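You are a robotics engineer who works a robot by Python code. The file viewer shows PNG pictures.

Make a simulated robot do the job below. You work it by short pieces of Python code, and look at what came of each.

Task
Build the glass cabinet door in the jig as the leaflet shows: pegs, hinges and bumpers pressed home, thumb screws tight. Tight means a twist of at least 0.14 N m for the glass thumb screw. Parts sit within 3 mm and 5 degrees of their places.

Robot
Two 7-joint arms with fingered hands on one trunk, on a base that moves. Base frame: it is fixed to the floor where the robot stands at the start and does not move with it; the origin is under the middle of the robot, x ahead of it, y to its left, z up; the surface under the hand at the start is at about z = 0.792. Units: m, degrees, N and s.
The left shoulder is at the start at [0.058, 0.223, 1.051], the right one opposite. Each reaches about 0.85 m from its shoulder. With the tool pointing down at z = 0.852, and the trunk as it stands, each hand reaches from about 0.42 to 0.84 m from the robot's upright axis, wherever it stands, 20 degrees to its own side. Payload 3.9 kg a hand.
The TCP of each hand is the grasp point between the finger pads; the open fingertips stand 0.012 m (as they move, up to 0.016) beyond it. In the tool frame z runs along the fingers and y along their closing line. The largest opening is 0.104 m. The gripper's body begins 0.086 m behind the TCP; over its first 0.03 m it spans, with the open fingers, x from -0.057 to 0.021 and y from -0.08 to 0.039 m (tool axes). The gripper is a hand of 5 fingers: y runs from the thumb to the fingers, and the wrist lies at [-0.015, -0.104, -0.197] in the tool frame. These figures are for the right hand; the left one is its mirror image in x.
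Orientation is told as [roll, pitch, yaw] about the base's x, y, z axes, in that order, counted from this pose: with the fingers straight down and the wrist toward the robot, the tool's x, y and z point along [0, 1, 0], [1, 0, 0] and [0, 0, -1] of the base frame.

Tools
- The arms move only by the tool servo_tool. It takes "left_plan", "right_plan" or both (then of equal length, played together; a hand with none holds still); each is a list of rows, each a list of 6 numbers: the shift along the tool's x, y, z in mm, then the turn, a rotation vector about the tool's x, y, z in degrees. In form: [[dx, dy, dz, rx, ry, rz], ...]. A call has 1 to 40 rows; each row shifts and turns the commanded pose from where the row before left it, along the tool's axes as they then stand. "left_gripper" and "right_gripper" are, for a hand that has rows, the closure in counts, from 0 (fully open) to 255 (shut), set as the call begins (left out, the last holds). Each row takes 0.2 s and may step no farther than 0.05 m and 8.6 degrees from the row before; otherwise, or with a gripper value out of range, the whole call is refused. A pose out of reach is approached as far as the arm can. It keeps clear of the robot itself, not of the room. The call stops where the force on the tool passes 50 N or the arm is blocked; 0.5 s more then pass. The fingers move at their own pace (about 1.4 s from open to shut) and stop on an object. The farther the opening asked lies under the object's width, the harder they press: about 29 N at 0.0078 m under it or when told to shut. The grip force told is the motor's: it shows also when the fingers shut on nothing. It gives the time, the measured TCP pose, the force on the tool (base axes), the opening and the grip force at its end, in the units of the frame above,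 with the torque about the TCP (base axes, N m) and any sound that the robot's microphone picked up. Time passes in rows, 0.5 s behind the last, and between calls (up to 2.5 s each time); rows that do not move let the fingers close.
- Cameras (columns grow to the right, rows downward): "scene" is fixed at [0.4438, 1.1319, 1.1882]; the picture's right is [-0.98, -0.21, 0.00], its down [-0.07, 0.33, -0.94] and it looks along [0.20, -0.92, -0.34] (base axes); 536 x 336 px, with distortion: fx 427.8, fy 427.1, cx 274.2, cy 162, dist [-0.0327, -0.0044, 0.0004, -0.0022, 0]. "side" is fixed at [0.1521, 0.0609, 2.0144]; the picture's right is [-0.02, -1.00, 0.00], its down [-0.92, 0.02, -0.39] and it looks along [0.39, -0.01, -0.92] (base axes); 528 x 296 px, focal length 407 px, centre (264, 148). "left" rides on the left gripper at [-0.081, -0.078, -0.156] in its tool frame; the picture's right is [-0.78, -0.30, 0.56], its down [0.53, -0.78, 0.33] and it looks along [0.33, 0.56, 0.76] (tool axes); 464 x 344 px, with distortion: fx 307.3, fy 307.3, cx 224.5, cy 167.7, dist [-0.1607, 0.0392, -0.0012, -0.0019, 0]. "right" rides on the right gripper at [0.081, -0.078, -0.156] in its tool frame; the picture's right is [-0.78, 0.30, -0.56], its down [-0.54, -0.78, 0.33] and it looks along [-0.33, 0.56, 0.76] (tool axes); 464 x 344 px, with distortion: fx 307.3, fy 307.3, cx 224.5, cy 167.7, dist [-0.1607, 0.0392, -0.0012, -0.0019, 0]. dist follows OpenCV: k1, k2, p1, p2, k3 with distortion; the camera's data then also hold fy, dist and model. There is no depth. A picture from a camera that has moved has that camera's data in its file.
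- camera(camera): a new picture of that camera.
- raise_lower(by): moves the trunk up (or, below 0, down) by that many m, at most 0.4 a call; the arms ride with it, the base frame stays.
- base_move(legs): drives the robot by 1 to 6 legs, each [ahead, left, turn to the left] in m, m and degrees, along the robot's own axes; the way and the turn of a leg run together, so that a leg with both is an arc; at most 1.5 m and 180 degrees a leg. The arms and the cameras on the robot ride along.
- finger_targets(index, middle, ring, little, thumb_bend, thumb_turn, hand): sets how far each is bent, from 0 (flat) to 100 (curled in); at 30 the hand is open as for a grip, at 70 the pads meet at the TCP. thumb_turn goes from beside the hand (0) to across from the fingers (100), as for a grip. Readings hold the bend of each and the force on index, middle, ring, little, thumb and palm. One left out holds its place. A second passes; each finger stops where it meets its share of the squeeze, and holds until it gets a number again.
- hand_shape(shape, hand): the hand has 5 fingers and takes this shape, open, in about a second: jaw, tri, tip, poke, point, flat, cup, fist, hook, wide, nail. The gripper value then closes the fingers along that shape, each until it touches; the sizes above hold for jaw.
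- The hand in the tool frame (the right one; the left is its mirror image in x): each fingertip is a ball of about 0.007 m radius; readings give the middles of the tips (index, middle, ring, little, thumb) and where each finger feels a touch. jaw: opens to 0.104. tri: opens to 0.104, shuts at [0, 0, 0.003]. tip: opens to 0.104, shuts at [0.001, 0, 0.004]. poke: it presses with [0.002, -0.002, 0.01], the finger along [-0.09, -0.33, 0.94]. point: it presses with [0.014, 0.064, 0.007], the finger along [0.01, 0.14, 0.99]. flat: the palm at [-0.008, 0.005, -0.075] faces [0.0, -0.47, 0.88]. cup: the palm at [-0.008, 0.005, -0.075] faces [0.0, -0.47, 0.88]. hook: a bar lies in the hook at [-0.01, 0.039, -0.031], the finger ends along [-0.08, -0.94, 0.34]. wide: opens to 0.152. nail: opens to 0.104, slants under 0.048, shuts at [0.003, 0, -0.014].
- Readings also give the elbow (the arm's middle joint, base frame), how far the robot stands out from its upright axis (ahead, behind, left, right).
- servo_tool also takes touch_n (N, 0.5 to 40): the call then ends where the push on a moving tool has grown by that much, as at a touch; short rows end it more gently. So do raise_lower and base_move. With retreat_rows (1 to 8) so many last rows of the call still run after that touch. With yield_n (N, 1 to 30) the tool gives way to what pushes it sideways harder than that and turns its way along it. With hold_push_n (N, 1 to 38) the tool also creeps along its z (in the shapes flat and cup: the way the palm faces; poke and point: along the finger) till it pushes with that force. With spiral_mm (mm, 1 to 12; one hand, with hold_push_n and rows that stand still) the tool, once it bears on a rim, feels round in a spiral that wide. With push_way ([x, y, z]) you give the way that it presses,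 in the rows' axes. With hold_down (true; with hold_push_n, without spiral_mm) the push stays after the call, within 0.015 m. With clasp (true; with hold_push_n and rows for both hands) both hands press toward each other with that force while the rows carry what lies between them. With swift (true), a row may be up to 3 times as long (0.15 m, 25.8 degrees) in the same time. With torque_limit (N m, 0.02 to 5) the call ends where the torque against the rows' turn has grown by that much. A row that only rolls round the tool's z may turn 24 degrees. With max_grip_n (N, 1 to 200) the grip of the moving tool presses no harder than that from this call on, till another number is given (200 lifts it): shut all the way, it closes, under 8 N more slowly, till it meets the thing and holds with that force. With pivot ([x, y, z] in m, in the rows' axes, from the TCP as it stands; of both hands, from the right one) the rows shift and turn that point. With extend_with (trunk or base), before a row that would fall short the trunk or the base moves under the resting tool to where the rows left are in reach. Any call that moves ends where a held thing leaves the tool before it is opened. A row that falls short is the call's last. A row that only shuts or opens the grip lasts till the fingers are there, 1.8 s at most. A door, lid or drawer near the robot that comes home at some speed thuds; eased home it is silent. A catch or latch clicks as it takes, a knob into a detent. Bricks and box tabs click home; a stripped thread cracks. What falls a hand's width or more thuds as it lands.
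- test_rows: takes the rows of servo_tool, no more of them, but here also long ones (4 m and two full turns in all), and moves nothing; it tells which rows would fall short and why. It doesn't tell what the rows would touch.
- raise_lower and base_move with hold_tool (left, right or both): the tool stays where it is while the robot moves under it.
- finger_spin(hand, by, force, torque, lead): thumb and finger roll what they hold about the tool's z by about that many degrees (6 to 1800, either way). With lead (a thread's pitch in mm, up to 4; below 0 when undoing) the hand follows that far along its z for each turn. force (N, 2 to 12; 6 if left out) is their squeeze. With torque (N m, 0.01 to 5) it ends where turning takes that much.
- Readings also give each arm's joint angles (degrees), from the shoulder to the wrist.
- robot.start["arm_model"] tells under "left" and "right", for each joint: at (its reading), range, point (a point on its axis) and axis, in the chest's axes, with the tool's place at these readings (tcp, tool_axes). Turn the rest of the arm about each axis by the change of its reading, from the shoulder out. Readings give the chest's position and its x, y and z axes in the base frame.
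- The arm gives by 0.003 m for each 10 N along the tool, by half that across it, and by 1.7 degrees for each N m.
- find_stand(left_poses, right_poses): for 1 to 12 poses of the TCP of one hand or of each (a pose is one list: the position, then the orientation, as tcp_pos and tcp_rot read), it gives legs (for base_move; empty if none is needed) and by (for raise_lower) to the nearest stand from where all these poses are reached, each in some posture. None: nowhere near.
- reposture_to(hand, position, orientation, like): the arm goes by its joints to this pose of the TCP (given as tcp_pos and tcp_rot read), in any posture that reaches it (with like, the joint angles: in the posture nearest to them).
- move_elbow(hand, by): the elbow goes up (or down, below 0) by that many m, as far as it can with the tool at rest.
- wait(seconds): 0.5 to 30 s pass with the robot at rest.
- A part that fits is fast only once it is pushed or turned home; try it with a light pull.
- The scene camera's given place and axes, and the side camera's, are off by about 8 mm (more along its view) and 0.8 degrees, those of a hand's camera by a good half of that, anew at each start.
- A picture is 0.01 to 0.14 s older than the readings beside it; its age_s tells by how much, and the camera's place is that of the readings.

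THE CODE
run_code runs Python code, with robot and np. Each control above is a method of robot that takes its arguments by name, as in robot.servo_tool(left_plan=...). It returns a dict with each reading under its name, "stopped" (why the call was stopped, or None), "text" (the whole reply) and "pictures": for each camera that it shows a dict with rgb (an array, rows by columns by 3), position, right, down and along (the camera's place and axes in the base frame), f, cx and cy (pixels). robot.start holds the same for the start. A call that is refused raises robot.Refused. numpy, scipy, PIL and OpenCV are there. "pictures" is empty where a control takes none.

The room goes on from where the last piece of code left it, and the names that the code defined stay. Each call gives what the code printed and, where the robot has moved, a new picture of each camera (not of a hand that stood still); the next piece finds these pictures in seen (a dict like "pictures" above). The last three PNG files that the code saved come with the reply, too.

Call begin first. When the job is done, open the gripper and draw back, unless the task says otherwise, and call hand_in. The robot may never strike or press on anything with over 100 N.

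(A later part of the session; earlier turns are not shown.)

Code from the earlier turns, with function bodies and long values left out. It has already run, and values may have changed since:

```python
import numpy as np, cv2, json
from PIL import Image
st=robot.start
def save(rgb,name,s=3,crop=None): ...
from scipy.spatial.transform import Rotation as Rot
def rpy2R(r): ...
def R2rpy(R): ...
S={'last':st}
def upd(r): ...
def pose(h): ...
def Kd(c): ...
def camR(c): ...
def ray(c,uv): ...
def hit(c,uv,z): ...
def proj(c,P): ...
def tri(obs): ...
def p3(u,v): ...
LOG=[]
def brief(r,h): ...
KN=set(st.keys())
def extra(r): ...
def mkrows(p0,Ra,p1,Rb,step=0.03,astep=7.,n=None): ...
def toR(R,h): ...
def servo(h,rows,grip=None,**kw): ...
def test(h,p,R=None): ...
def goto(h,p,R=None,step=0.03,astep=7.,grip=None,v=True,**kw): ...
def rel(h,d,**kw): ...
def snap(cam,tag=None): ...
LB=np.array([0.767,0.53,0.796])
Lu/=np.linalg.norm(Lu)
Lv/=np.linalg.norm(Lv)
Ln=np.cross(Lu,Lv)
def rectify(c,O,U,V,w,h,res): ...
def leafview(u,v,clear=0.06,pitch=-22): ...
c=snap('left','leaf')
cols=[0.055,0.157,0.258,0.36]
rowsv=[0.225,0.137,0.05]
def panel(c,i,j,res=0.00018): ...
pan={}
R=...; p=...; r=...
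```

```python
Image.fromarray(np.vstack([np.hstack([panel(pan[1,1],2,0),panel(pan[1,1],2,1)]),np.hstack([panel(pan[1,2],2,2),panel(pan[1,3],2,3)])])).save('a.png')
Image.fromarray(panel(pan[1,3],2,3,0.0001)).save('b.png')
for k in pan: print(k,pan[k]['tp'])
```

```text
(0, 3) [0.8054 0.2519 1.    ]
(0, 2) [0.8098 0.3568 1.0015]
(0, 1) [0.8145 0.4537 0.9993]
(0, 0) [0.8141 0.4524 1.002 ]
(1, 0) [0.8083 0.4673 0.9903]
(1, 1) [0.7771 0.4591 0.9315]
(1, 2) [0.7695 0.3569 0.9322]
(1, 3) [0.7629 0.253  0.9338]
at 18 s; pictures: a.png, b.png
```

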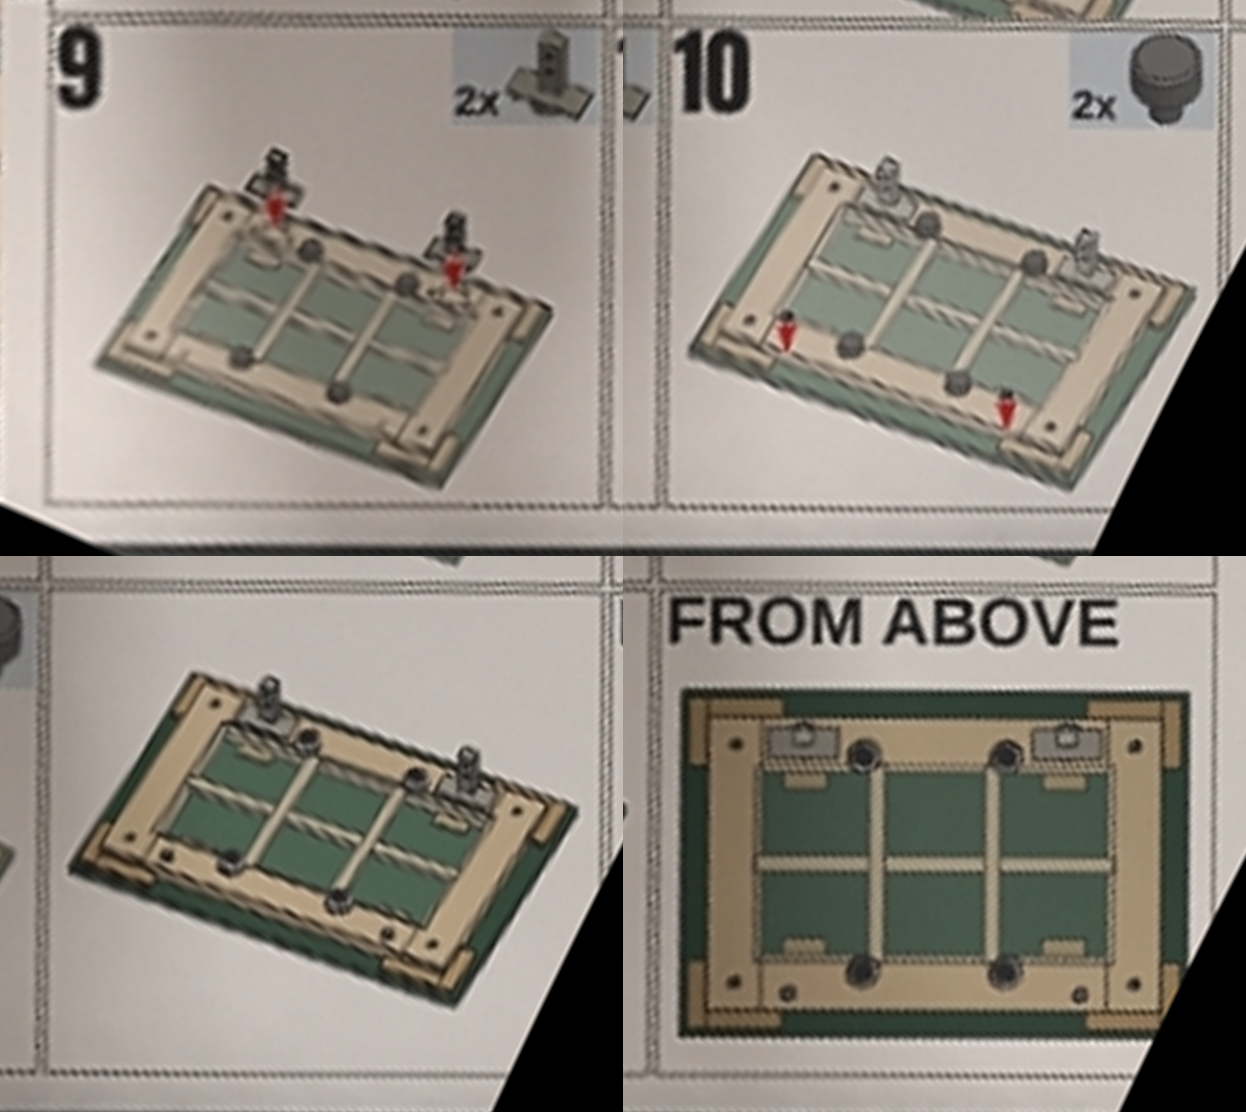

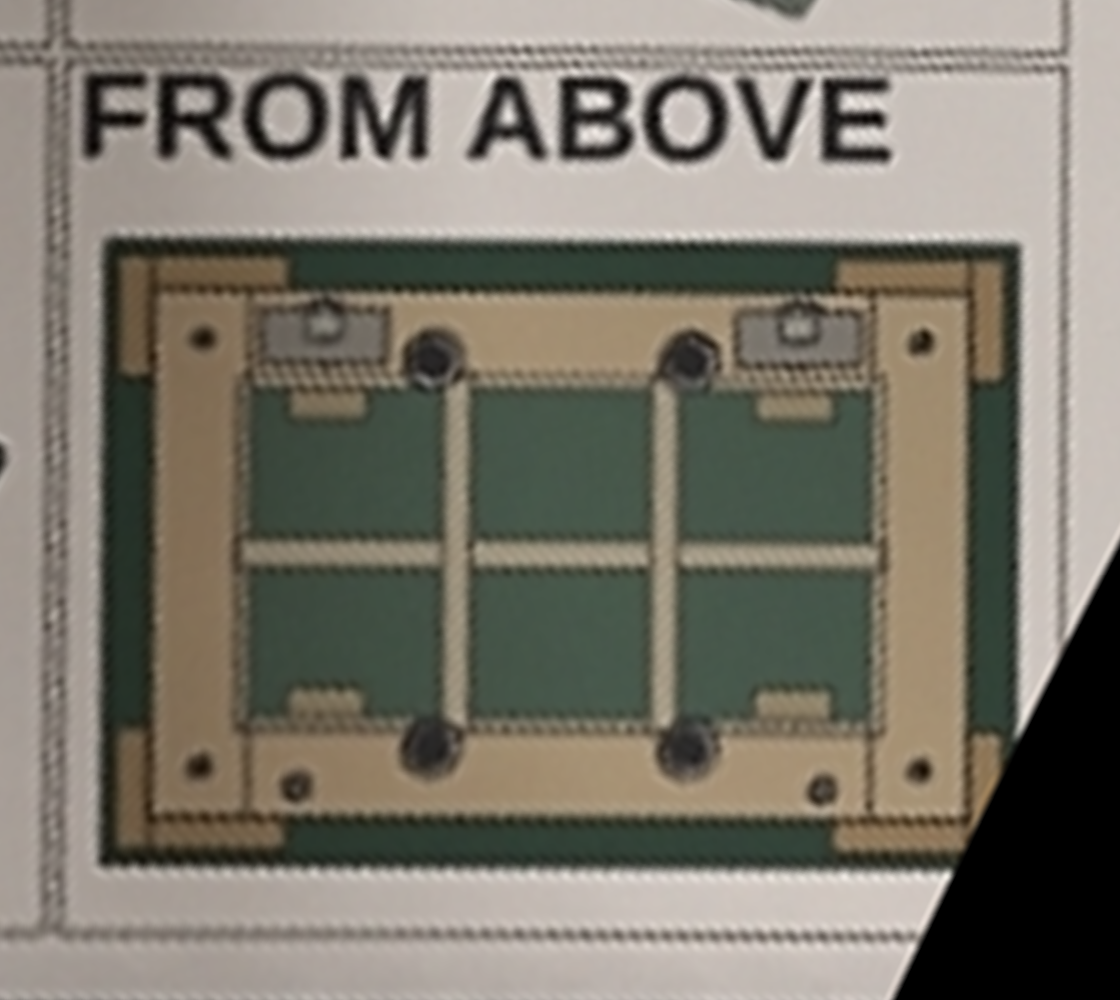

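```python
def goto(h,p,R=None,step=0.03,astep=7.,grip=None,v=True,check=True,**kw):
    p0,Ra=pose(h); Rb=toR(R,h); p=np.array(p,float)
    rows=mkrows(p0,Ra,p,Rb,step,astep)
    if check:
        t=robot.test_rows(**{h+'_plan':mkrows(p0,Ra,p,Rb,0.04,8)})['text']
        if not t.startswith('every row is in reach'):
            print('NOT MOVED',h,p,R2rpy(Rb).round(1),t[:500]); return None
    while rows:
        r=servo(h,rows[:40],grip,**kw); rows=rows[40:]
        if r['stopped']: print('STOPPED',r['stopped']); break
    p1,R1=pose(h)
    e=np.linalg.norm(p1-p); ea=np.degrees(Rot.from_matrix(R1.T@Rb).magnitude())
    if v: brief(r,h)
    if (e>0.004 or ea>1.5) and 'touch_n' not in kw: print('  !! off by %.1f mm %.1f deg'%(e*1000,ea),extra(r))
    return r
views=[([0.70,0.25,1.0],[0,-15,-4]),([0.68,0.28,1.02],[0,-15,-45]),([0.70,0.36,1.02],[20,-25,-35]),([0.70,0.42,1.0],[-20,-20,-10]),([0.66,0.40,1.05],[0,-45,10]),([0.64,0.30,1.05],[0,-10,20]),([0.66,0.22,1.08],[25,-10,15]),([0.62,0.35,1.05],[0,-5,-20])]
calL=[]
for p,R in views:
    r=goto('left',p,R,v=False)
    if r:
        upd(robot.wait(seconds=0.5)); calL.append(snap('left','calL')); print(calL[-1]['tp'],R2rpy(calL[-1]['tR']))
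def sheet(cs,name,n=3,s=1):
    ims=[cv2.resize(np.asarray(c['rgb']),None,fx=s,fy=s,interpolation=cv2.INTER_CUBIC) if isinstance(c,dict) else c for c in cs]
    while len(ims)%n: ims.append(np.zeros_like(ims[0]))
    Image.fromarray(np.vstack([np.hstack(ims[i:i+n]) for i in range(0,len(ims),n)])).save(name)
sheet(calL,'a.png')
```

```text
[0.7021 0.2525 0.998 ] [ -0.  -14.8  -4.2]
[0.6802 0.278  1.022 ] [  0.  -15.  -44.9]
[0.6999 0.3611 1.0197] [ 20.1 -24.8 -35. ]
[0.6998 0.4207 0.9993] [-20.  -20.3 -10. ]
[0.6579 0.3982 1.0508] [ -0.  -44.7   9.7]
  !! off by 4.3 mm 0.4 deg {"left joints allow a turn about the tool's z of": [110.0, -100.0]}
[0.6432 0.2992 1.0486] [ -0.2 -10.2  20.1]
[0.6588 0.2201 1.0817] [ 25.3 -10.   15. ]
[0.62   0.3503 1.048 ] [ -0.   -5.1 -19.9]
at 36 s; pictures: scene, left, side, a.png
```

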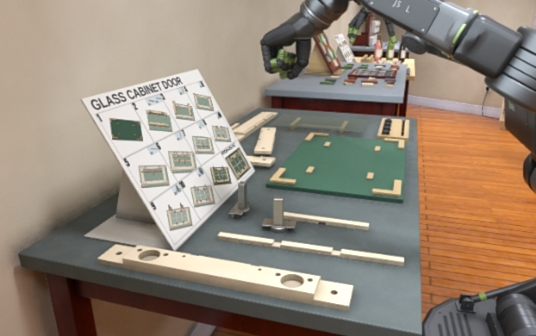

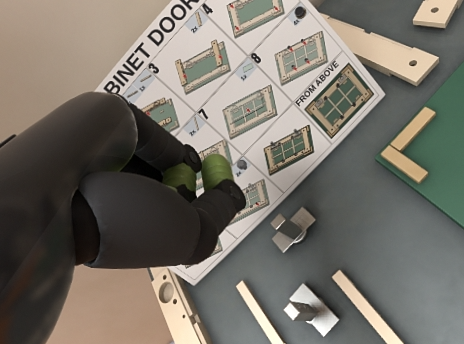

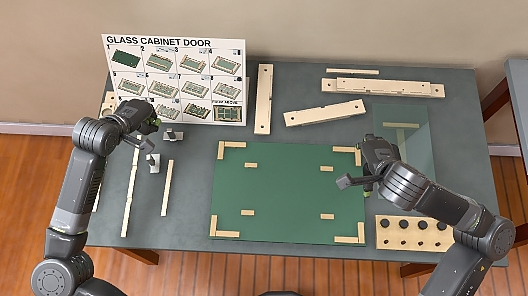

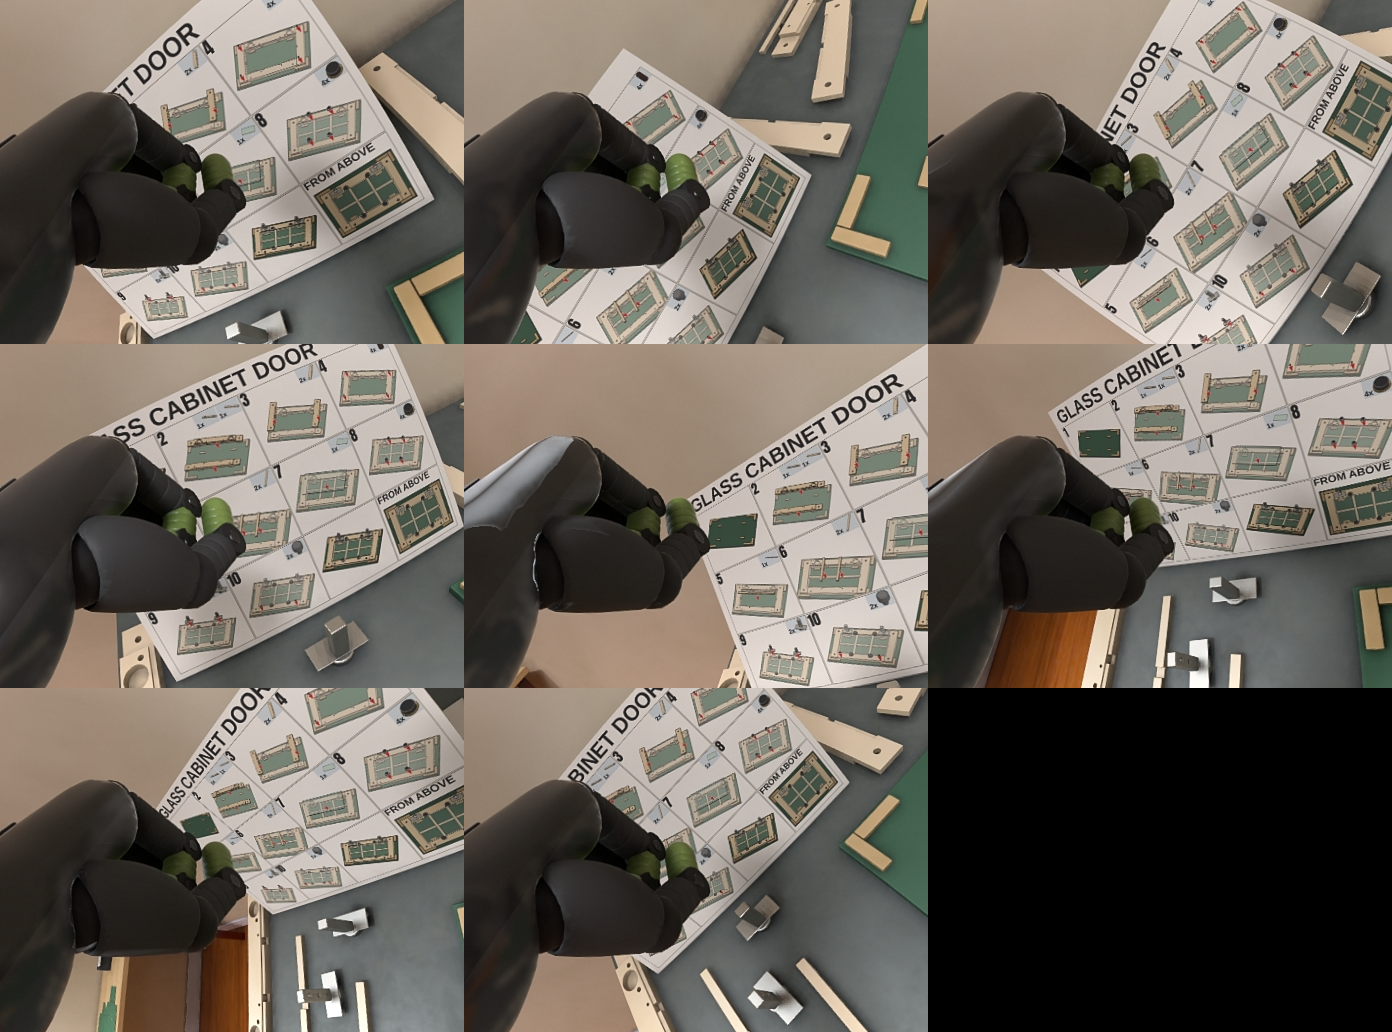

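```python
goto('left',[0.50,0.50,1.05],[0,-10,0])
upd(robot.hand_shape(shape='fist',hand='right'))
views=[([0.66,-0.05,1.05],[0,-10,20]),([0.70,0.10,1.0],[0,-15,10]),([0.68,0.15,1.02],[0,-20,45]),([0.70,0.18,1.02],[-20,-25,25]),([0.70,0.12,1.0],[20,-20,10]),([0.66,0.17,1.05],[0,-45,5]),([0.66,0.14,1.03],[0,-15,-10]),([0.66,0.18,1.08],[-25,-15,0]),([0.62,0.10,1.05],[0,-5,35])]
calR=[]
for p,R in views:
    r=goto('right',p,R,v=False)
    if r:
        upd(robot.wait(seconds=0.5)); calR.append(snap('right','calR')); print(calR[-1]['tp'],R2rpy(calR[-1]['tR']))
sheet(calR,'a.png')
```

```text
left pos [0.502, 0.4981, 1.0518] rot [-0.6, -9.8, 0.2] F [-0.2, 0.2, 0.4] T [0.02, 0.0, -0.01] w 0.0001 gf 0.0 ff [0.0, 0.0, 0.1, 0.0, 0.1, 0.0] stopped None {"left joints allow a turn about the tool's z of": [90.0, -140.0]}
[ 0.6588 -0.0522  1.0524] [-0.1 -9.8 20.2]
  !! off by 4.6 mm 0.4 deg {"right joints allow a turn about the tool's z of": [40.0, -60.0]}
[0.7044 0.1001 0.9987] [  0.4 -15.1   9.8]
[0.6773 0.1522 1.0195] [ -0.4 -20.   45.2]
[0.6988 0.1797 1.0187] [-20.  -24.8  25.1]
[0.7004 0.1194 1.    ] [ 20.2 -20.    9.7]
[0.6601 0.169  1.053 ] [  0.3 -45.3   4.8]
[0.6605 0.1406 1.0294] [ -0.4 -14.8  -9.9]
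NOT MOVED right [0.66 0.18 1.08] [-25. -15.   0.] right hand would fall short: row 1, 2, 3, 4 (row 1: joint 2 at its end (1 is at the shoulder); short by 0.008 m and 3.0 degrees; no clear posture reaches the last pose from here; it does with the base 0.071 m ahead and 0.071 to the left; it does with the tool turned by [18.0, -19.0, 14.0] degrees about the base axes; with extend_with the robot looks for a place from which the rows are in reach)
right fingertips at the last pose, as now bent (base frame): [[0.64, 0.209, 1.125], [0.638, 0.195, 1.1
[0.6199 0.1011 1.0489] [ 0.1 -5.2 35.3]
at 58 s; pictures: scene, right, left, side, a.png
```

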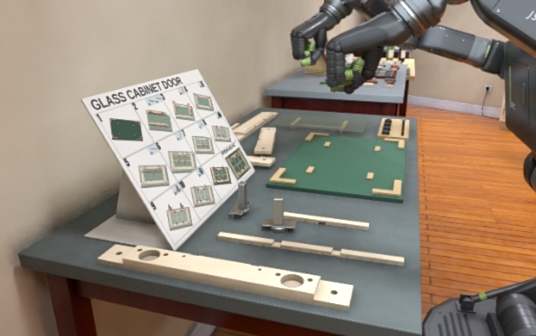

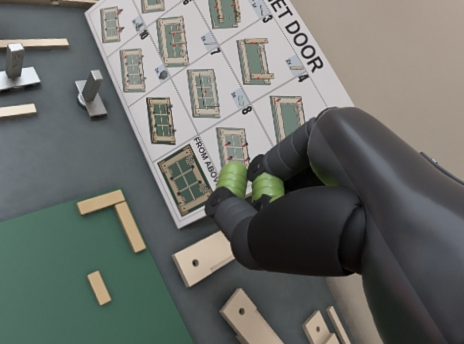

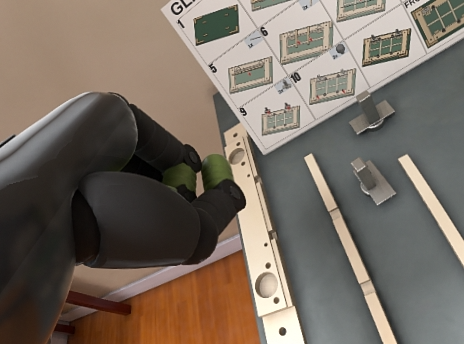

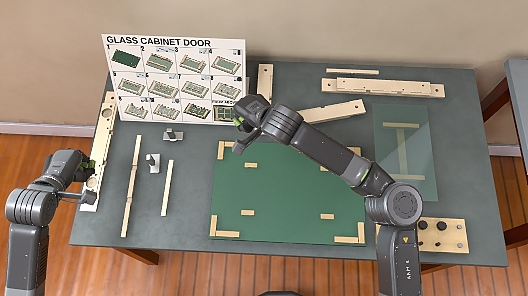

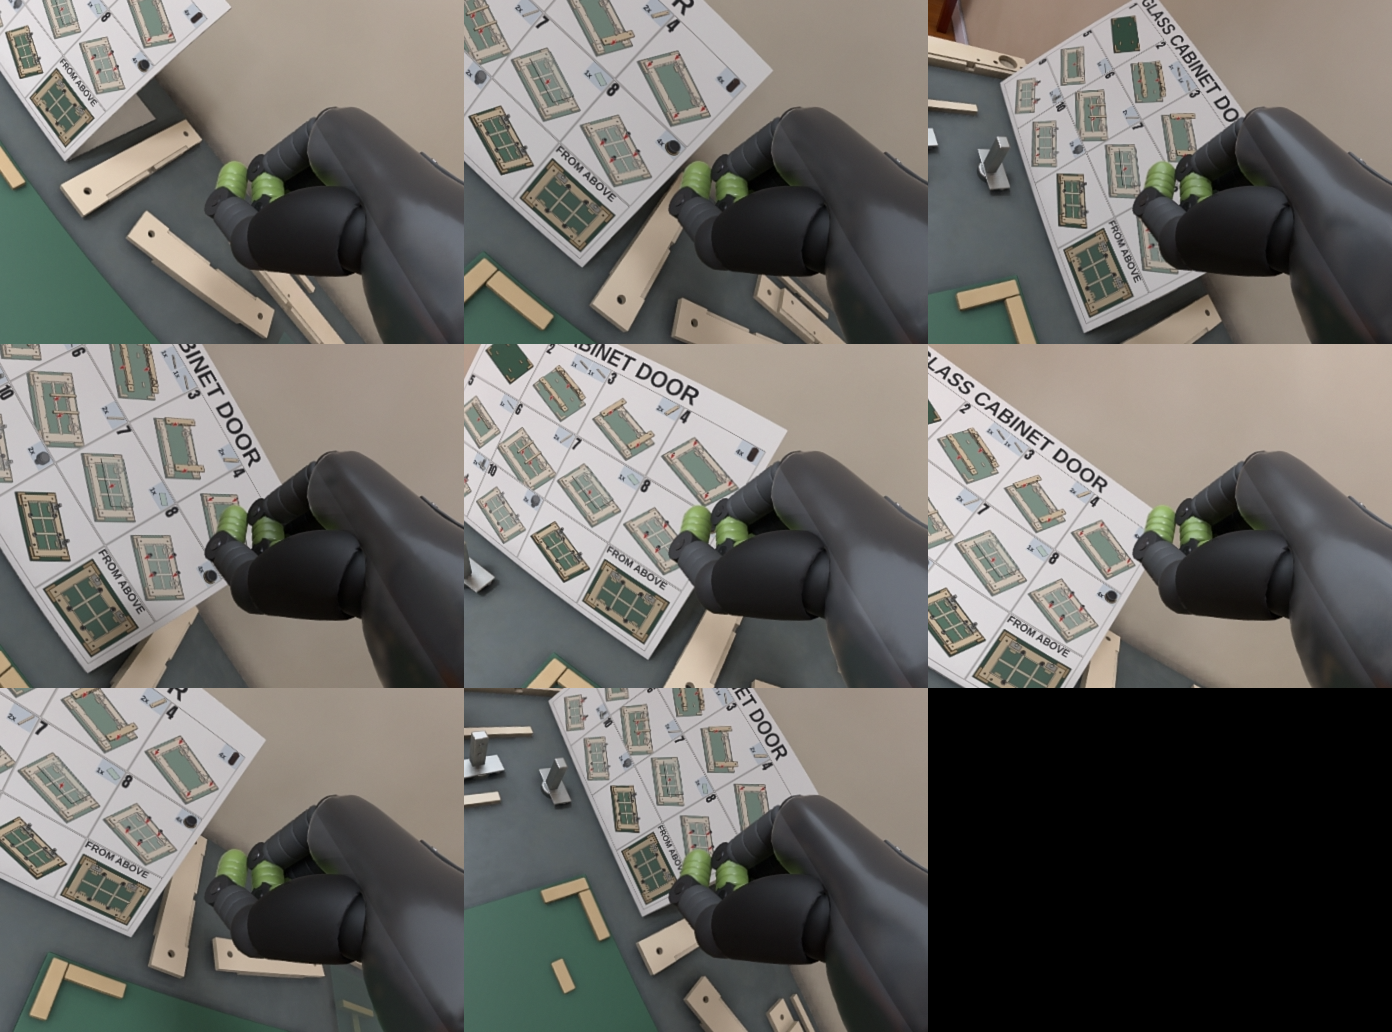

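```python
from scipy.optimize import least_squares
HE={'left':np.zeros(6),'right':np.zeros(6),'side':np.zeros(6),'scene':np.zeros(6)}
def cor(c,x=None):
    if c.get('corrected'): return c
    x=HE[c['cam']] if x is None else x
    R=camR(c); d=dict(c); d['position']=np.array(c['position'])+R@x[:3]
    Rn=R@Rot.from_rotvec(x[3:6]).as_matrix(); d['right'],d['down'],d['along']=Rn.T; d['corrected']=True; return d
res=0.0005; O_=LB+Lv*0.31-Lu*0.01
def rg(c): return cv2.GaussianBlur(cv2.cvtColor(rectify(cor(c),O_,Lu,-Lv,0.44,0.32,res),cv2.COLOR_RGB2GRAY),(0,0),1.5)
allv=calL+calR+[pan[k] for k in [(0,3),(0,2),(0,1),(1,1),(1,2),(1,3)]]
def match(allv,win=24):
    ref=rg(calL[3])
    m=np.zeros_like(ref);m[40:-40,40:-40]=1
    pts=cv2.goodFeaturesToTrack(ref,250,0.02,20,mask=m,blockSize=15).reshape(-1,2).astype(int)
    obs=[];hw=22
    for i,c in enumerate(allv):
        g=np.pad(rg(c),80)
        for j,(x,y) in enumerate(pts):
            T=ref[y-hw:y+hw+1,x-hw:x+hw+1]
            if np.median(T)<90: continue
            W=g[y+80-hw-win:y+80+hw+win+1,x+80-hw-win:x+80+hw+win+1]
            M=cv2.matchTemplate(W,T,cv2.TM_CCOEFF_NORMED);_,mx,_,(a,b)=cv2.minMaxLoc(M)
            if mx<0.9 or not(0<a<2*win and 0<b<2*win): continue
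            sx=(M[b,a-1]-M[b,a+1])/(2*(M[b,a-1]-2*mx+M[b,a+1]));sy=(M[b-1,a]-M[b+1,a])/(2*(M[b-1,a]-2*mx+M[b+1,a]))
            X=O_+Lu*(x+a+sx-win)*res-Lv*(y+b+sy-win)*res
            uv=proj(cor(c),X)
            if 12<uv[0]<452 and 12<uv[1]<332: obs.append((i,j,*uv))
    return pts,np.array(obs)
pts,obs=match(allv,30);print(len(pts),len(obs),np.bincount(obs[:,0].astype(int)))
def resid(x,full=False):
    he={'left':x[:6],'right':x[6:12]}
    n=Ln+x[12]*Lu+x[13]*Lv;d0=n@LB+x[14]
    I=obs[:,0].astype(int);J=obs[:,1].astype(int)
    X=np.zeros((len(obs),3));cs=[cor(c,he[c['cam']]) for c in allv]
    for i,c in enumerate(cs):
        k=I==i
        if k.any():
            v=ray(c,obs[k,2:]);t=(d0-n@c['position'])/(v@n);X[k]=c['position']+v*t[:,None]
    cnt=np.maximum(np.bincount(J),1);Mn=np.stack([np.bincount(J,X[:,a])/cnt for a in range(3)],1)
    e=(X-Mn[J])*1000
    if full: return e,I,Mn
    return e.ravel()
print('before rms',np.sqrt((resid(np.zeros(15))**2).mean()))
s=least_squares(resid,np.zeros(15),loss='soft_l1',f_scale=0.3,x_scale=0.001)
e,I,Mn=resid(s.x,True)
print(s.x[:3]*1000,np.degrees(s.x[3:6]),s.x[6:9]*1000,np.degrees(s.x[9:12]),s.x[12:],np.median(np.linalg.norm(e,axis=1)))
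for i in range(len(allv)): print(i,allv[i]['cam'],(I==i).sum(),np.median(e[I==i],axis=0).round(2),e[I==i].std(0).round(2))
```

```text
226 2033 [119  78 141 203  99 144   6 126  36 102  39 132  65 130  94  87  62  76  48  54  99  93]
before rms 2.7195296435130767
[ 4.8838  2.6494 14.6453] [ 0.0037  0.4871 -0.2039] [ 1.381   0.9078 10.7251] [ 0.1011 -0.9818 -0.4208] [-0.0036 -0.     -0.0144] 0.6529815882941034
0 left 119 [ 0.65 -0.58  1.2 ] [0.13 0.84 0.18]
1 left 78 [-0.71 -0.56 -1.18] [0.19 0.65 0.28]
2 left 141 [0.11 0.83 0.08] [0.43 0.8  0.74]
3 left 203 [-0.26  0.   -0.46] [0.23 0.79 0.38]
4 left 99 [ 0.23 -0.71  0.49] [0.4  2.13 0.53]
5 left 144 [-0.18  0.15 -0.34] [0.17 0.73 0.24]
6 left 6 [ 2.54 12.36  2.6 ] [1.19 5.49 2.13]
7 left 126 [0.26 0.19 0.43] [0.22 1.1  0.33]
8 right 36 [ 0.1  -0.88  0.28] [0.14 0.58 0.19]
9 right 102 [0.16 0.35 0.25] [0.13 0.53 0.18]
10 right 39 [ 0.83 -0.12  1.43] [0.49 3.29 0.64]
11 right 132 [-0.18  0.16 -0.32] [0.18 1.34 0.21]
12 right 65 [-0.01 -0.96  0.12] [0.81 3.52 1.  ]
13 right 130 [ 0.02  0.44 -0.01] [0.14 0.8  0.19]
14 right 94 [-0.38 -0.21 -0.65] [0.12 0.43 0.19]
15 right 87 [ 0.02 -0.05  0.03] [0.49 2.22 0.63]
16 left 62 [0.03 0.32 0.  ] [0.16 1.11 0.19]
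17 left 76 [-0.29 -0.   -0.5 ] [0.19 1.65 0.23]
18 left 48 [-0.23 -0.28 -0.36] [0.24 0.81 0.34]
19 left 54 [0.42 0.47 0.68] [0.19 0.8  0.27]
20 left 99 [-0.05 -0.51 -0.02] [0.12 0.3  0.19]
21 left 93 [0.08 0.22 0.12] [0.12 0.85 0.17]
at 58 s; pictures: none, as the robot has not moved
```

```python
from scipy.sparse import lil_matrix
def BA(obs,allv,sp=0.0004,sr=0.1,sig=0.3):
    I=obs[:,0].astype(int);J0=obs[:,1].astype(int);uj,J=np.unique(J0,return_inverse=True)
    nv=len(allv);npn=len(uj)
    uv0=np.array([[(pts[j][0])*res,(pts[j][1])*res] for j in uj])
    def f(x):
        he={'left':x[:6],'right':x[6:12]};pv=x[15:15+6*nv].reshape(nv,6);q=x[15+6*nv:].reshape(npn,2)
        X=O_+q[:,:1]*Lu-q[:,1:]*Lv+(x[12]*(q[:,:1]-.2)+x[13]*(q[:,1:]-.15)+x[14])*Ln
        e=np.zeros((len(obs),2))
        for i,c in enumerate(allv):
            k=I==i
            if not k.any(): continue
            d=cor(c,he[c['cam']]);Q=Rot.from_rotvec(pv[i,3:]).as_matrix()
            d['position']=c['tp']+Q@(d['position']-c['tp'])+pv[i,:3]
            for a in('right','down','along'): d[a]=Q@d[a]
            e[k]=proj(d,X[J[k]])-obs[k,2:]
        return np.r_[e.ravel()/sig,(pv[:,:3]/sp).ravel(),(pv[:,3:]/np.radians(sr)).ravel(),x[[0,1,2,6,7,8]]/0.005]
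    x0=np.r_[np.zeros(15+6*nv),uv0.ravel()]
    A=lil_matrix((len(f(x0)),len(x0)),dtype=int)
    for k in range(len(obs)):
        A[2*k:2*k+2,:15]=1;A[2*k:2*k+2,15+6*I[k]:21+6*I[k]]=1;A[2*k:2*k+2,15+6*nv+2*J[k]:17+6*nv+2*J[k]]=1
    A[2*len(obs):,:15+6*nv]=1
    x=x0.copy()
    for it in range(12):
        r0=f(x);Jm=np.zeros((len(r0),len(x)))
        for a in range(15+6*nv):
            xx=x.copy();xx[a]+=1e-6;Jm[:,a]=(f(xx)-r0)/1e-6
        for a in range(2):
            xx=x.copy();xx[15+6*nv+a::2]+=1e-6;dd=(f(xx)-r0)/1e-6
            for b in range(2): Jm[np.arange(len(obs))*2+b,15+6*nv+2*J+a]=dd[b:2*len(obs):2]
        en=np.repeat(np.linalg.norm(r0[:2*len(obs)].reshape(-1,2),axis=1),2)
        w=np.ones(len(r0));w[:2*len(obs)]=1/(1+(en/(2 if it>3 else 10))**2)
        H=Jm.T@(Jm*w[:,None]);x=x-np.linalg.solve(H+1e-3*np.eye(len(x)),Jm.T@(w*r0))
    return x,f(x)[:2*len(obs)].reshape(-1,2)*sig,np.sqrt(np.diag(np.linalg.inv(H+1e-3*np.eye(len(x))))[:15])
for rep in range(2):
    x,e,sd=BA(obs,allv)
    print(x[:3]*1000,np.degrees(x[3:6]),x[6:9]*1000,np.degrees(x[9:12]),x[12:15],np.median(np.linalg.norm(e,axis=1)));print('sd',sd*1000)
    if rep==0:
        HE['left']=x[:6].copy();HE['right']=x[6:12].copy()
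        O_=O_+Ln*x[14]
        pts,obs=match(allv,20);print(np.bincount(obs[:,0].astype(int)))
HE['left']=x[:6].copy();HE['right']=x[6:12].copy()
pv=x[15:15+6*len(allv)].reshape(-1,6);print(np.c_[pv[:,:3]*1000,np.degrees(pv[:,3:])].round(2))
```

```text
[ 4.7275  3.91   15.0483] [ 0.0047  0.3928 -0.2404] [-2.0166  0.2343  9.167 ] [ 0.0566 -0.652  -0.333 ] [ 0.0031  0.0027 -0.014 ] 0.0652651368743548
sd [0.4282 0.4473 0.4092 1.1122 1.0656 1.1333 0.5473 0.5301 0.4639 1.3041 1.3675 1.199  1.1278 1.2091 0.4528]
[119  79 138 204 100 141 154 126  73 103 136 134 147 133  95 127  65  78  48  55  96  97]
[ 4.5902  3.8996 15.0786] [-0.0316  0.3946 -0.2541] [-2.4264  0.0949  9.1087] [ 0.0637 -0.6176 -0.3446] [0.0032 0.0032 0.0001] 0.053775132693671464
sd [0.3919 0.4023 0.3638 1.0148 0.9756 1.0393 0.4665 0.4606 0.415  1.1485 1.1814 1.1038 0.9975 1.0593 0.3833]
[[-0.8   0.43 -0.8  -0.    0.05  0.02]
 [ 0.63  0.2   0.09  0.03 -0.01  0.03]
 [-0.58 -0.59 -0.46 -0.03  0.07 -0.07]
 [ 0.33 -0.07  0.34 -0.03 -0.06  0.02]
 [ 0.42  0.42 -0.61  0.05  0.01  0.08]
 [ 0.87 -0.03  0.02  0.01 -0.07 -0.01]
 [-0.07 -0.45  0.11 -0.06  0.03  0.11]
 [-0.02 -0.27 -0.44 -0.01  0.09 -0.05]
 [-0.33  0.03  0.24  0.08  0.05  0.08]
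 [-0.04 -0.61 -0.14 -0.04  0.02 -0.04]
 [-0.48  0.31 -0.18  0.05  0.05  0.  ]
 [ 0.82 -0.07  0.38 -0.02 -0.06 -0.06]
 [-0.24  0.45  0.07  0.05  0.03 -0.04]
 [ 0.19 -0.36 -0.17 -0.05  0.03 -0.07]
 [ 0.19  0.05  0.2  -0.09 -0.03  0.03]
 [-0.27 -0.09  0.09  0.04  0.01  0.05]
 [-0.24 -0.18  0.44  0.02  0.01 -0.02]
 [-0.06  0.18  0.83 -0.06 -0.01  0.04]
 [ 0.49  0.42  0.45  0.06 -0.02  0.02]
 [-0.82 -0.31 -0.4   0.   -0.01 -0.04]
 [ 0.01  0.59  0.06  0.04 -0.07  0.  ]
 [-0.02 -0.05 -0.1   0.01 -0.04 -0.02]]
at 58 s; pictures: none, as the robot has not moved
```

```python
def view(c,s=3,crop=None,pts=None,lines=None,balls=None,grid=False,gamma=None):
    c=cor(c);a=np.asarray(c['rgb'])
    if gamma: a=(255*(a/255.)**gamma).astype(np.uint8)
    x0,y0=(crop[0],crop[1]) if crop else (0,0)
    if crop: a=a[crop[1]:crop[3],crop[0]:crop[2]]
    a=cv2.resize(a,None,fx=s,fy=s,interpolation=cv2.INTER_CUBIC).copy()
    T=lambda uv:np.round(((np.array(uv)-[x0,y0]+.5)*s-.5)*16).astype(np.int32)
    if pts is not None:
        for p in np.array(pts).reshape(-1,3):
            q=T(proj(c,p));cv2.circle(a,tuple(int(v) for v in q),2*16,(255,0,0),-1,cv2.LINE_AA,4)
    for L in (lines or []):
        L=np.array(L,float);D=np.vstack([np.linspace(L[i],L[i+1],8) for i in range(len(L)-1)]);uv=proj(c,D)
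        ok=uv[:,0]>-5000
        if ok.sum()>1: cv2.polylines(a,[T(uv[ok])],False,(255,0,255),1,cv2.LINE_AA,4)
    for p,r_ in (balls or []):
        q=T(proj(c,p));cv2.circle(a,tuple(int(v) for v in q),int(16*s*c['f']*r_/np.linalg.norm(p-c['position'])),(255,255,0),1,cv2.LINE_AA,4)
    if grid:
        g=grid if grid is not True else 20
        for u in range((x0//g+1)*g,x0+a.shape[1]//s,g):
            X=int((u-x0+.5)*s);cv2.line(a,(X,0),(X,8),(0,255,255),1);cv2.putText(a,str(u),(X-12,22),0,0.4,(0,255,255),1)
        for v in range((y0//g+1)*g,y0+a.shape[0]//s,g):
            Y=int((v-y0+.5)*s);cv2.line(a,(0,Y),(8,Y),(0,255,255),1);cv2.putText(a,str(v),(10,Y+4),0,0.4,(0,255,255),1)
    return a
def out(a,name): Image.fromarray(a).save(name)
ims=[]
for h in('left','right'):
    c=dict(st['pictures'][h]);c['cam']=h
    p=np.array(st[h+'_tcp_pos']);R=rpy2R(st[h+'_tcp_rot'])
    B=[(p+R@np.array(t),0.007) for t in st[h+'_fingertips']]
    a=view(c,4,(130,100,330,344),balls=B)
    c0=dict(c);c0['corrected']=True
    for q,_ in B:
        uv=(proj(c0,q)-[130,100]+.5)*4;cv2.circle(a,(int(uv[0]),int(uv[1])),4,(255,0,0),-1)
    ims.append(a)
out(np.hstack(ims),'a.png')
```

```text
at 58 s; pictures: a.png
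```

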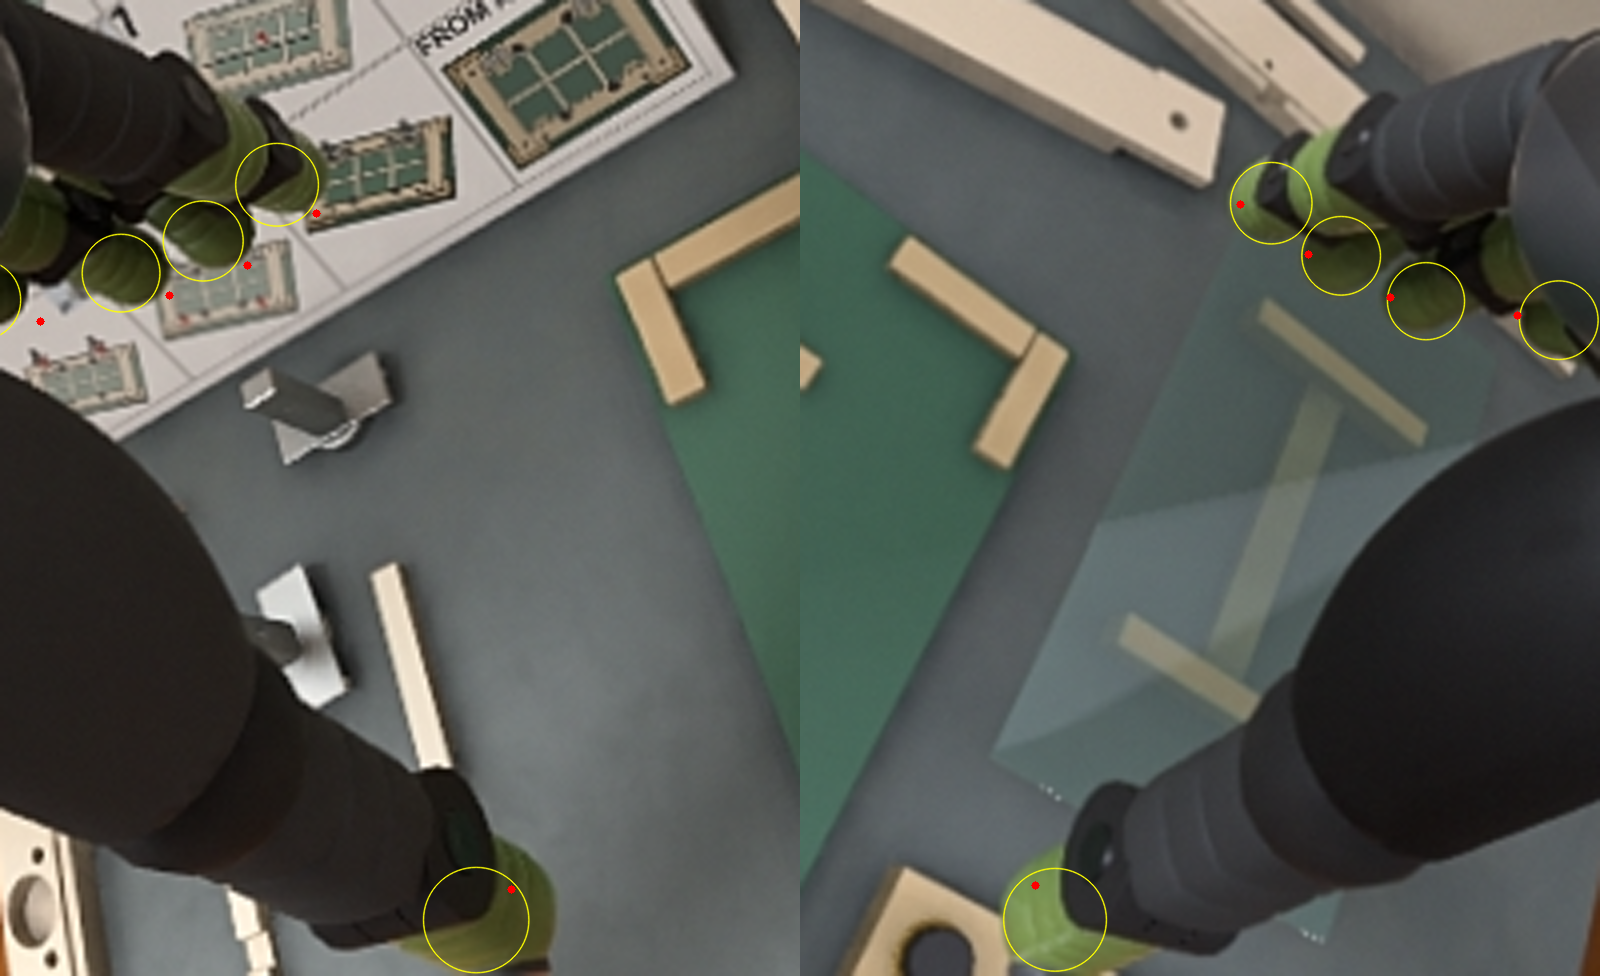

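```python
views=[([0.72,-0.06,0.97],[0,-10,10]),([0.76,-0.22,0.97],[0,-10,0]),([0.76,-0.38,0.97],[0,-10,-10]),([0.70,-0.53,0.97],[0,-10,-15]),([0.58,-0.50,0.98],[0,-5,-10]),([0.45,-0.52,0.98],[0,0,-20]),([0.36,-0.58,0.97],[0,0,-30]),([0.36,-0.44,0.97],[0,0,-20]),([0.45,-0.30,0.97],[0,0,-10]),([0.58,-0.28,0.97],[0,0,0]),([0.56,-0.02,0.97],[0,0,15]),([0.45,-0.05,0.97],[0,0,15])]
svR=[]
for p,R in views:
    r=goto('right',p,R,v=False)
    if r:
        upd(robot.wait(seconds=0.5)); svR.append(snap('right','svR')); print(svR[-1]['id'],svR[-1]['tp'],R2rpy(svR[-1]['tR']))
sheet(svR,'a.png')
```

```text
!! off by 4.8 mm 0.5 deg {"right joints allow a turn about the tool's z of": [70.0, -60.0]}
25 [ 0.7183 -0.0638  0.9681] [ 0.1 -9.8  9.6]
26 [ 0.7616 -0.217   0.9714] [  0.1 -10.    0.3]
27 [ 0.7582 -0.3813  0.9713] [  0.  -10.1 -10. ]
28 [ 0.7025 -0.5285  0.9705] [ -0.2 -10.1 -15.3]
29 [ 0.5775 -0.5007  0.9776] [-0.2 -4.9 -9.9]
30 [ 0.4497 -0.5193  0.981 ] [  0.    0.  -19.7]
31 [ 0.3584 -0.5812  0.972 ] [  0.4   0.2 -30. ]
  !! off by 6.0 mm 0.5 deg {"right joints allow a turn about the tool's z of": [40.0, -130.0]}
32 [ 0.3647 -0.4405  0.9661] [ -0.4  -0.2 -20.2]
  !! off by 5.7 mm 0.3 deg {"right joints allow a turn about the tool's z of": [130.0, -210.0]}
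33 [ 0.4508 -0.2961  0.974 ] [  0.    0.2 -10.3]
  !! off by 4.5 mm 0.6 deg {"right joints allow a turn about the tool's z of": [140.0, -120.0]}
34 [ 0.5793 -0.2828  0.9666] [ 0.3 -0.2  0.5]
35 [ 0.557  -0.02    0.9714] [ 0.1  0.3 14.6]
36 [ 0.4527 -0.0523  0.9701] [ 0.  -0.1 15.2]
at 86 s; pictures: scene, right, side, a.png
```

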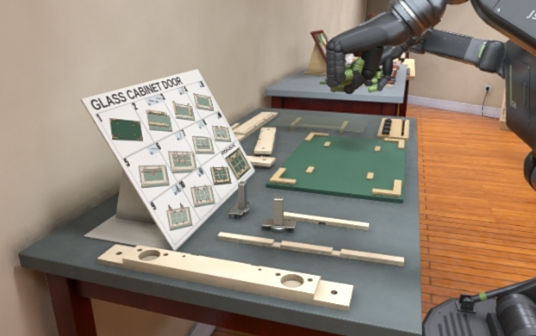

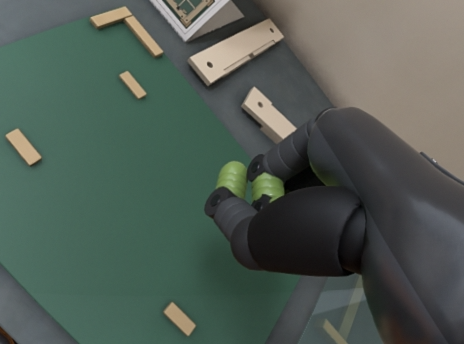

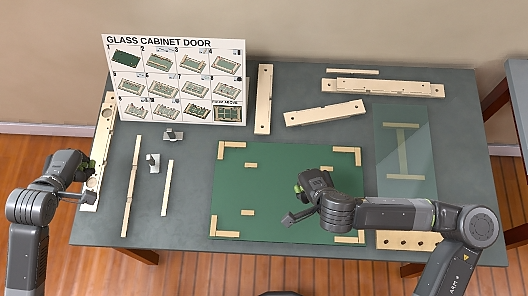

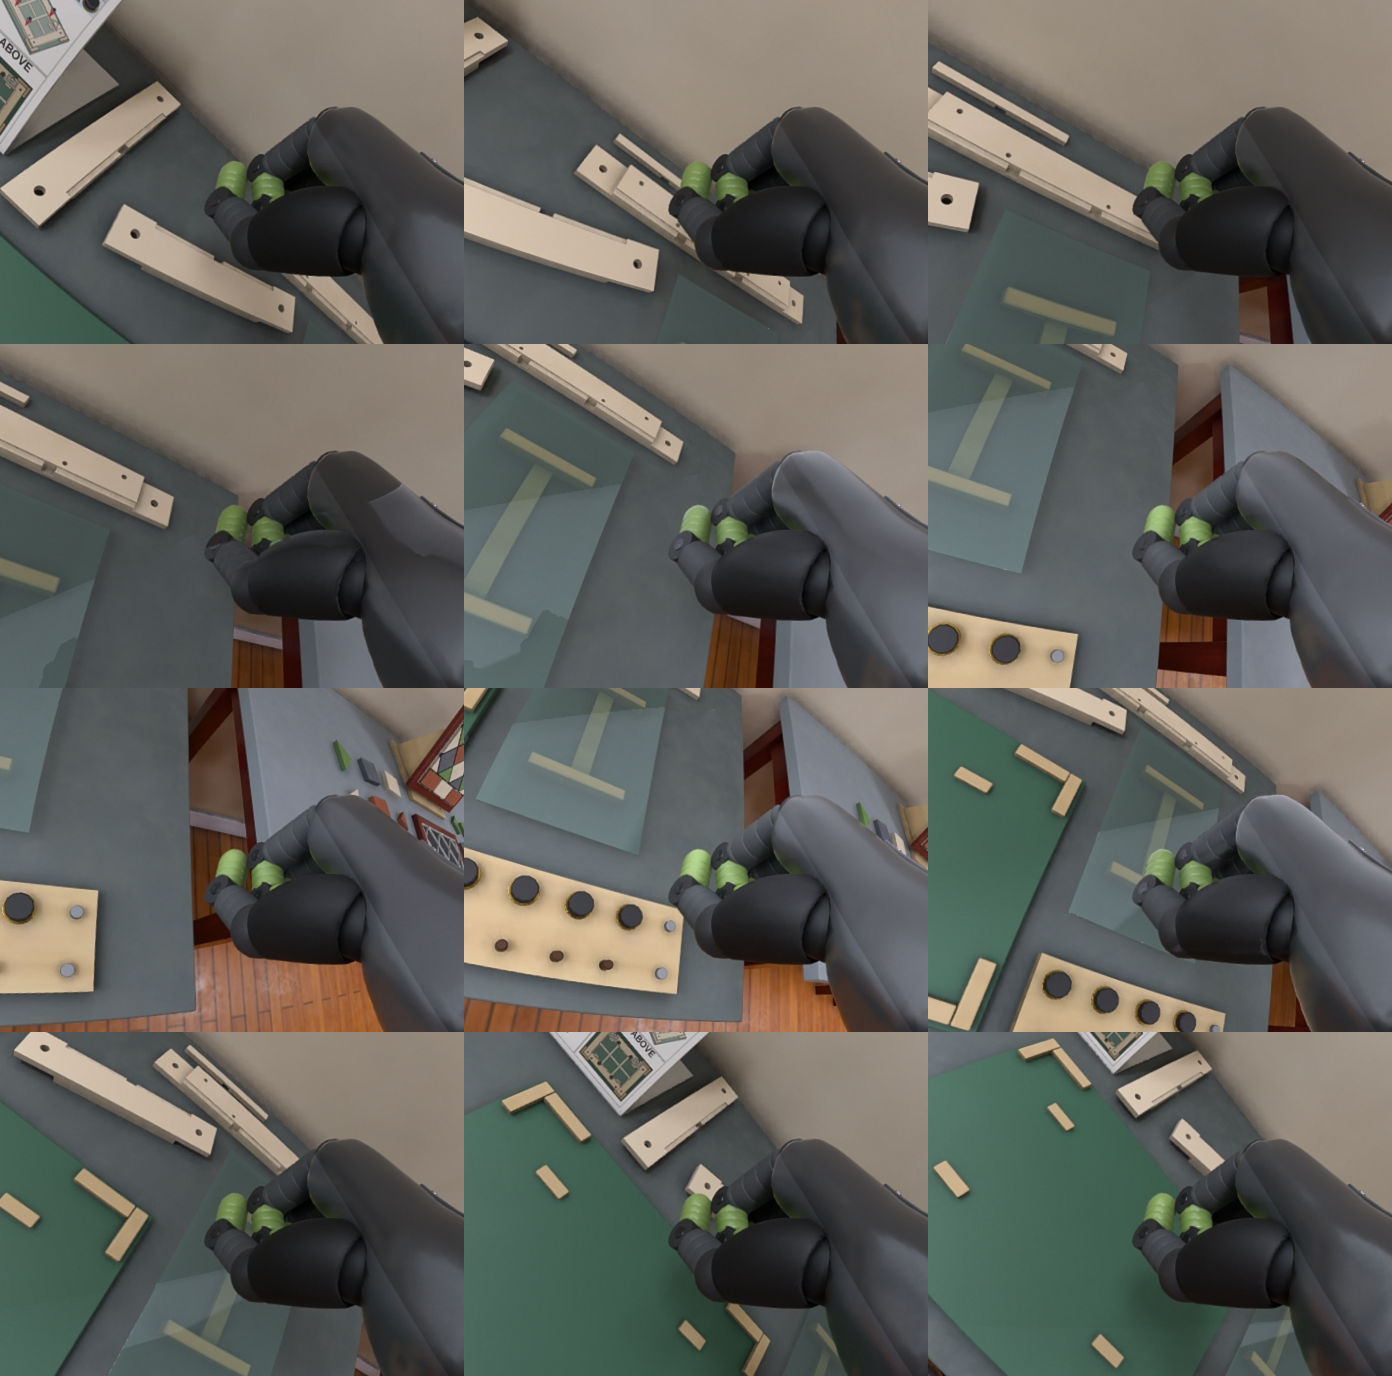

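```python
goto('right',[0.40,-0.33,1.0],[0,0,-15],v=False);upd(robot.wait(seconds=0.5)); svR.append(snap('right','svR'))
views=[([0.58,0.66,1.0],[0,-5,10]),([0.45,0.68,0.98],[0,0,20]),([0.42,0.55,0.98],[0,0,20]),([0.56,0.52,0.98],[0,0,10]),([0.60,0.42,0.98],[0,0,0]),([0.45,0.42,0.98],[0,0,10]),([0.42,0.28,0.97],[0,0,10]),([0.58,0.25,0.97],[0,0,0]),([0.68,0.08,0.97],[0,-5,-10]),([0.56,-0.02,0.97],[0,0,-15]),([0.44,0.05,0.97],[0,0,-15])]
svL=[]
for p,R in views:
    r=goto('left',p,R,v=False)
    if r:
        upd(robot.wait(seconds=0.5)); svL.append(snap('left','svL')); print(svL[-1]['id'],svL[-1]['tp'],R2rpy(svL[-1]['tR']))
sheet(svL+svR[-1:],'a.png')
```

```text
38 [0.5824 0.6618 0.9996] [ 0.3 -5.1 10. ]
39 [0.4478 0.6825 0.9815] [-0.2  0.  19.8]
40 [0.4213 0.5475 0.9802] [ 0.1 -0.1 19.9]
41 [0.562  0.5221 0.9796] [ 0.   0.1 10.3]
42 [0.5987 0.4197 0.9797] [ 0.1  0.2 -0.1]
43 [0.4486 0.4204 0.9797] [ 0.  -0.1  9.7]
44 [0.4216 0.2778 0.9699] [ 0.1 -0.1 10.3]
45 [0.5815 0.2498 0.9686] [0.  0.2 0.1]
46 [0.6791 0.0791 0.9681] [-0.1 -5.1 -9.8]
  !! off by 5.3 mm 0.3 deg {"left joints allow a turn about the tool's z of": [120.0, -100.0]}
47 [ 0.5576 -0.0171  0.9735] [ -0.1   0.1 -15.3]
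  !! off by 5.0 mm 0.6 deg {"left joints allow a turn about the tool's z of": [220.0, -140.0]}
48 [0.4395 0.0473 0.9659] [ -0.1  -0.3 -14.7]
at 115 s; pictures: scene, right, left, side, a.png
```

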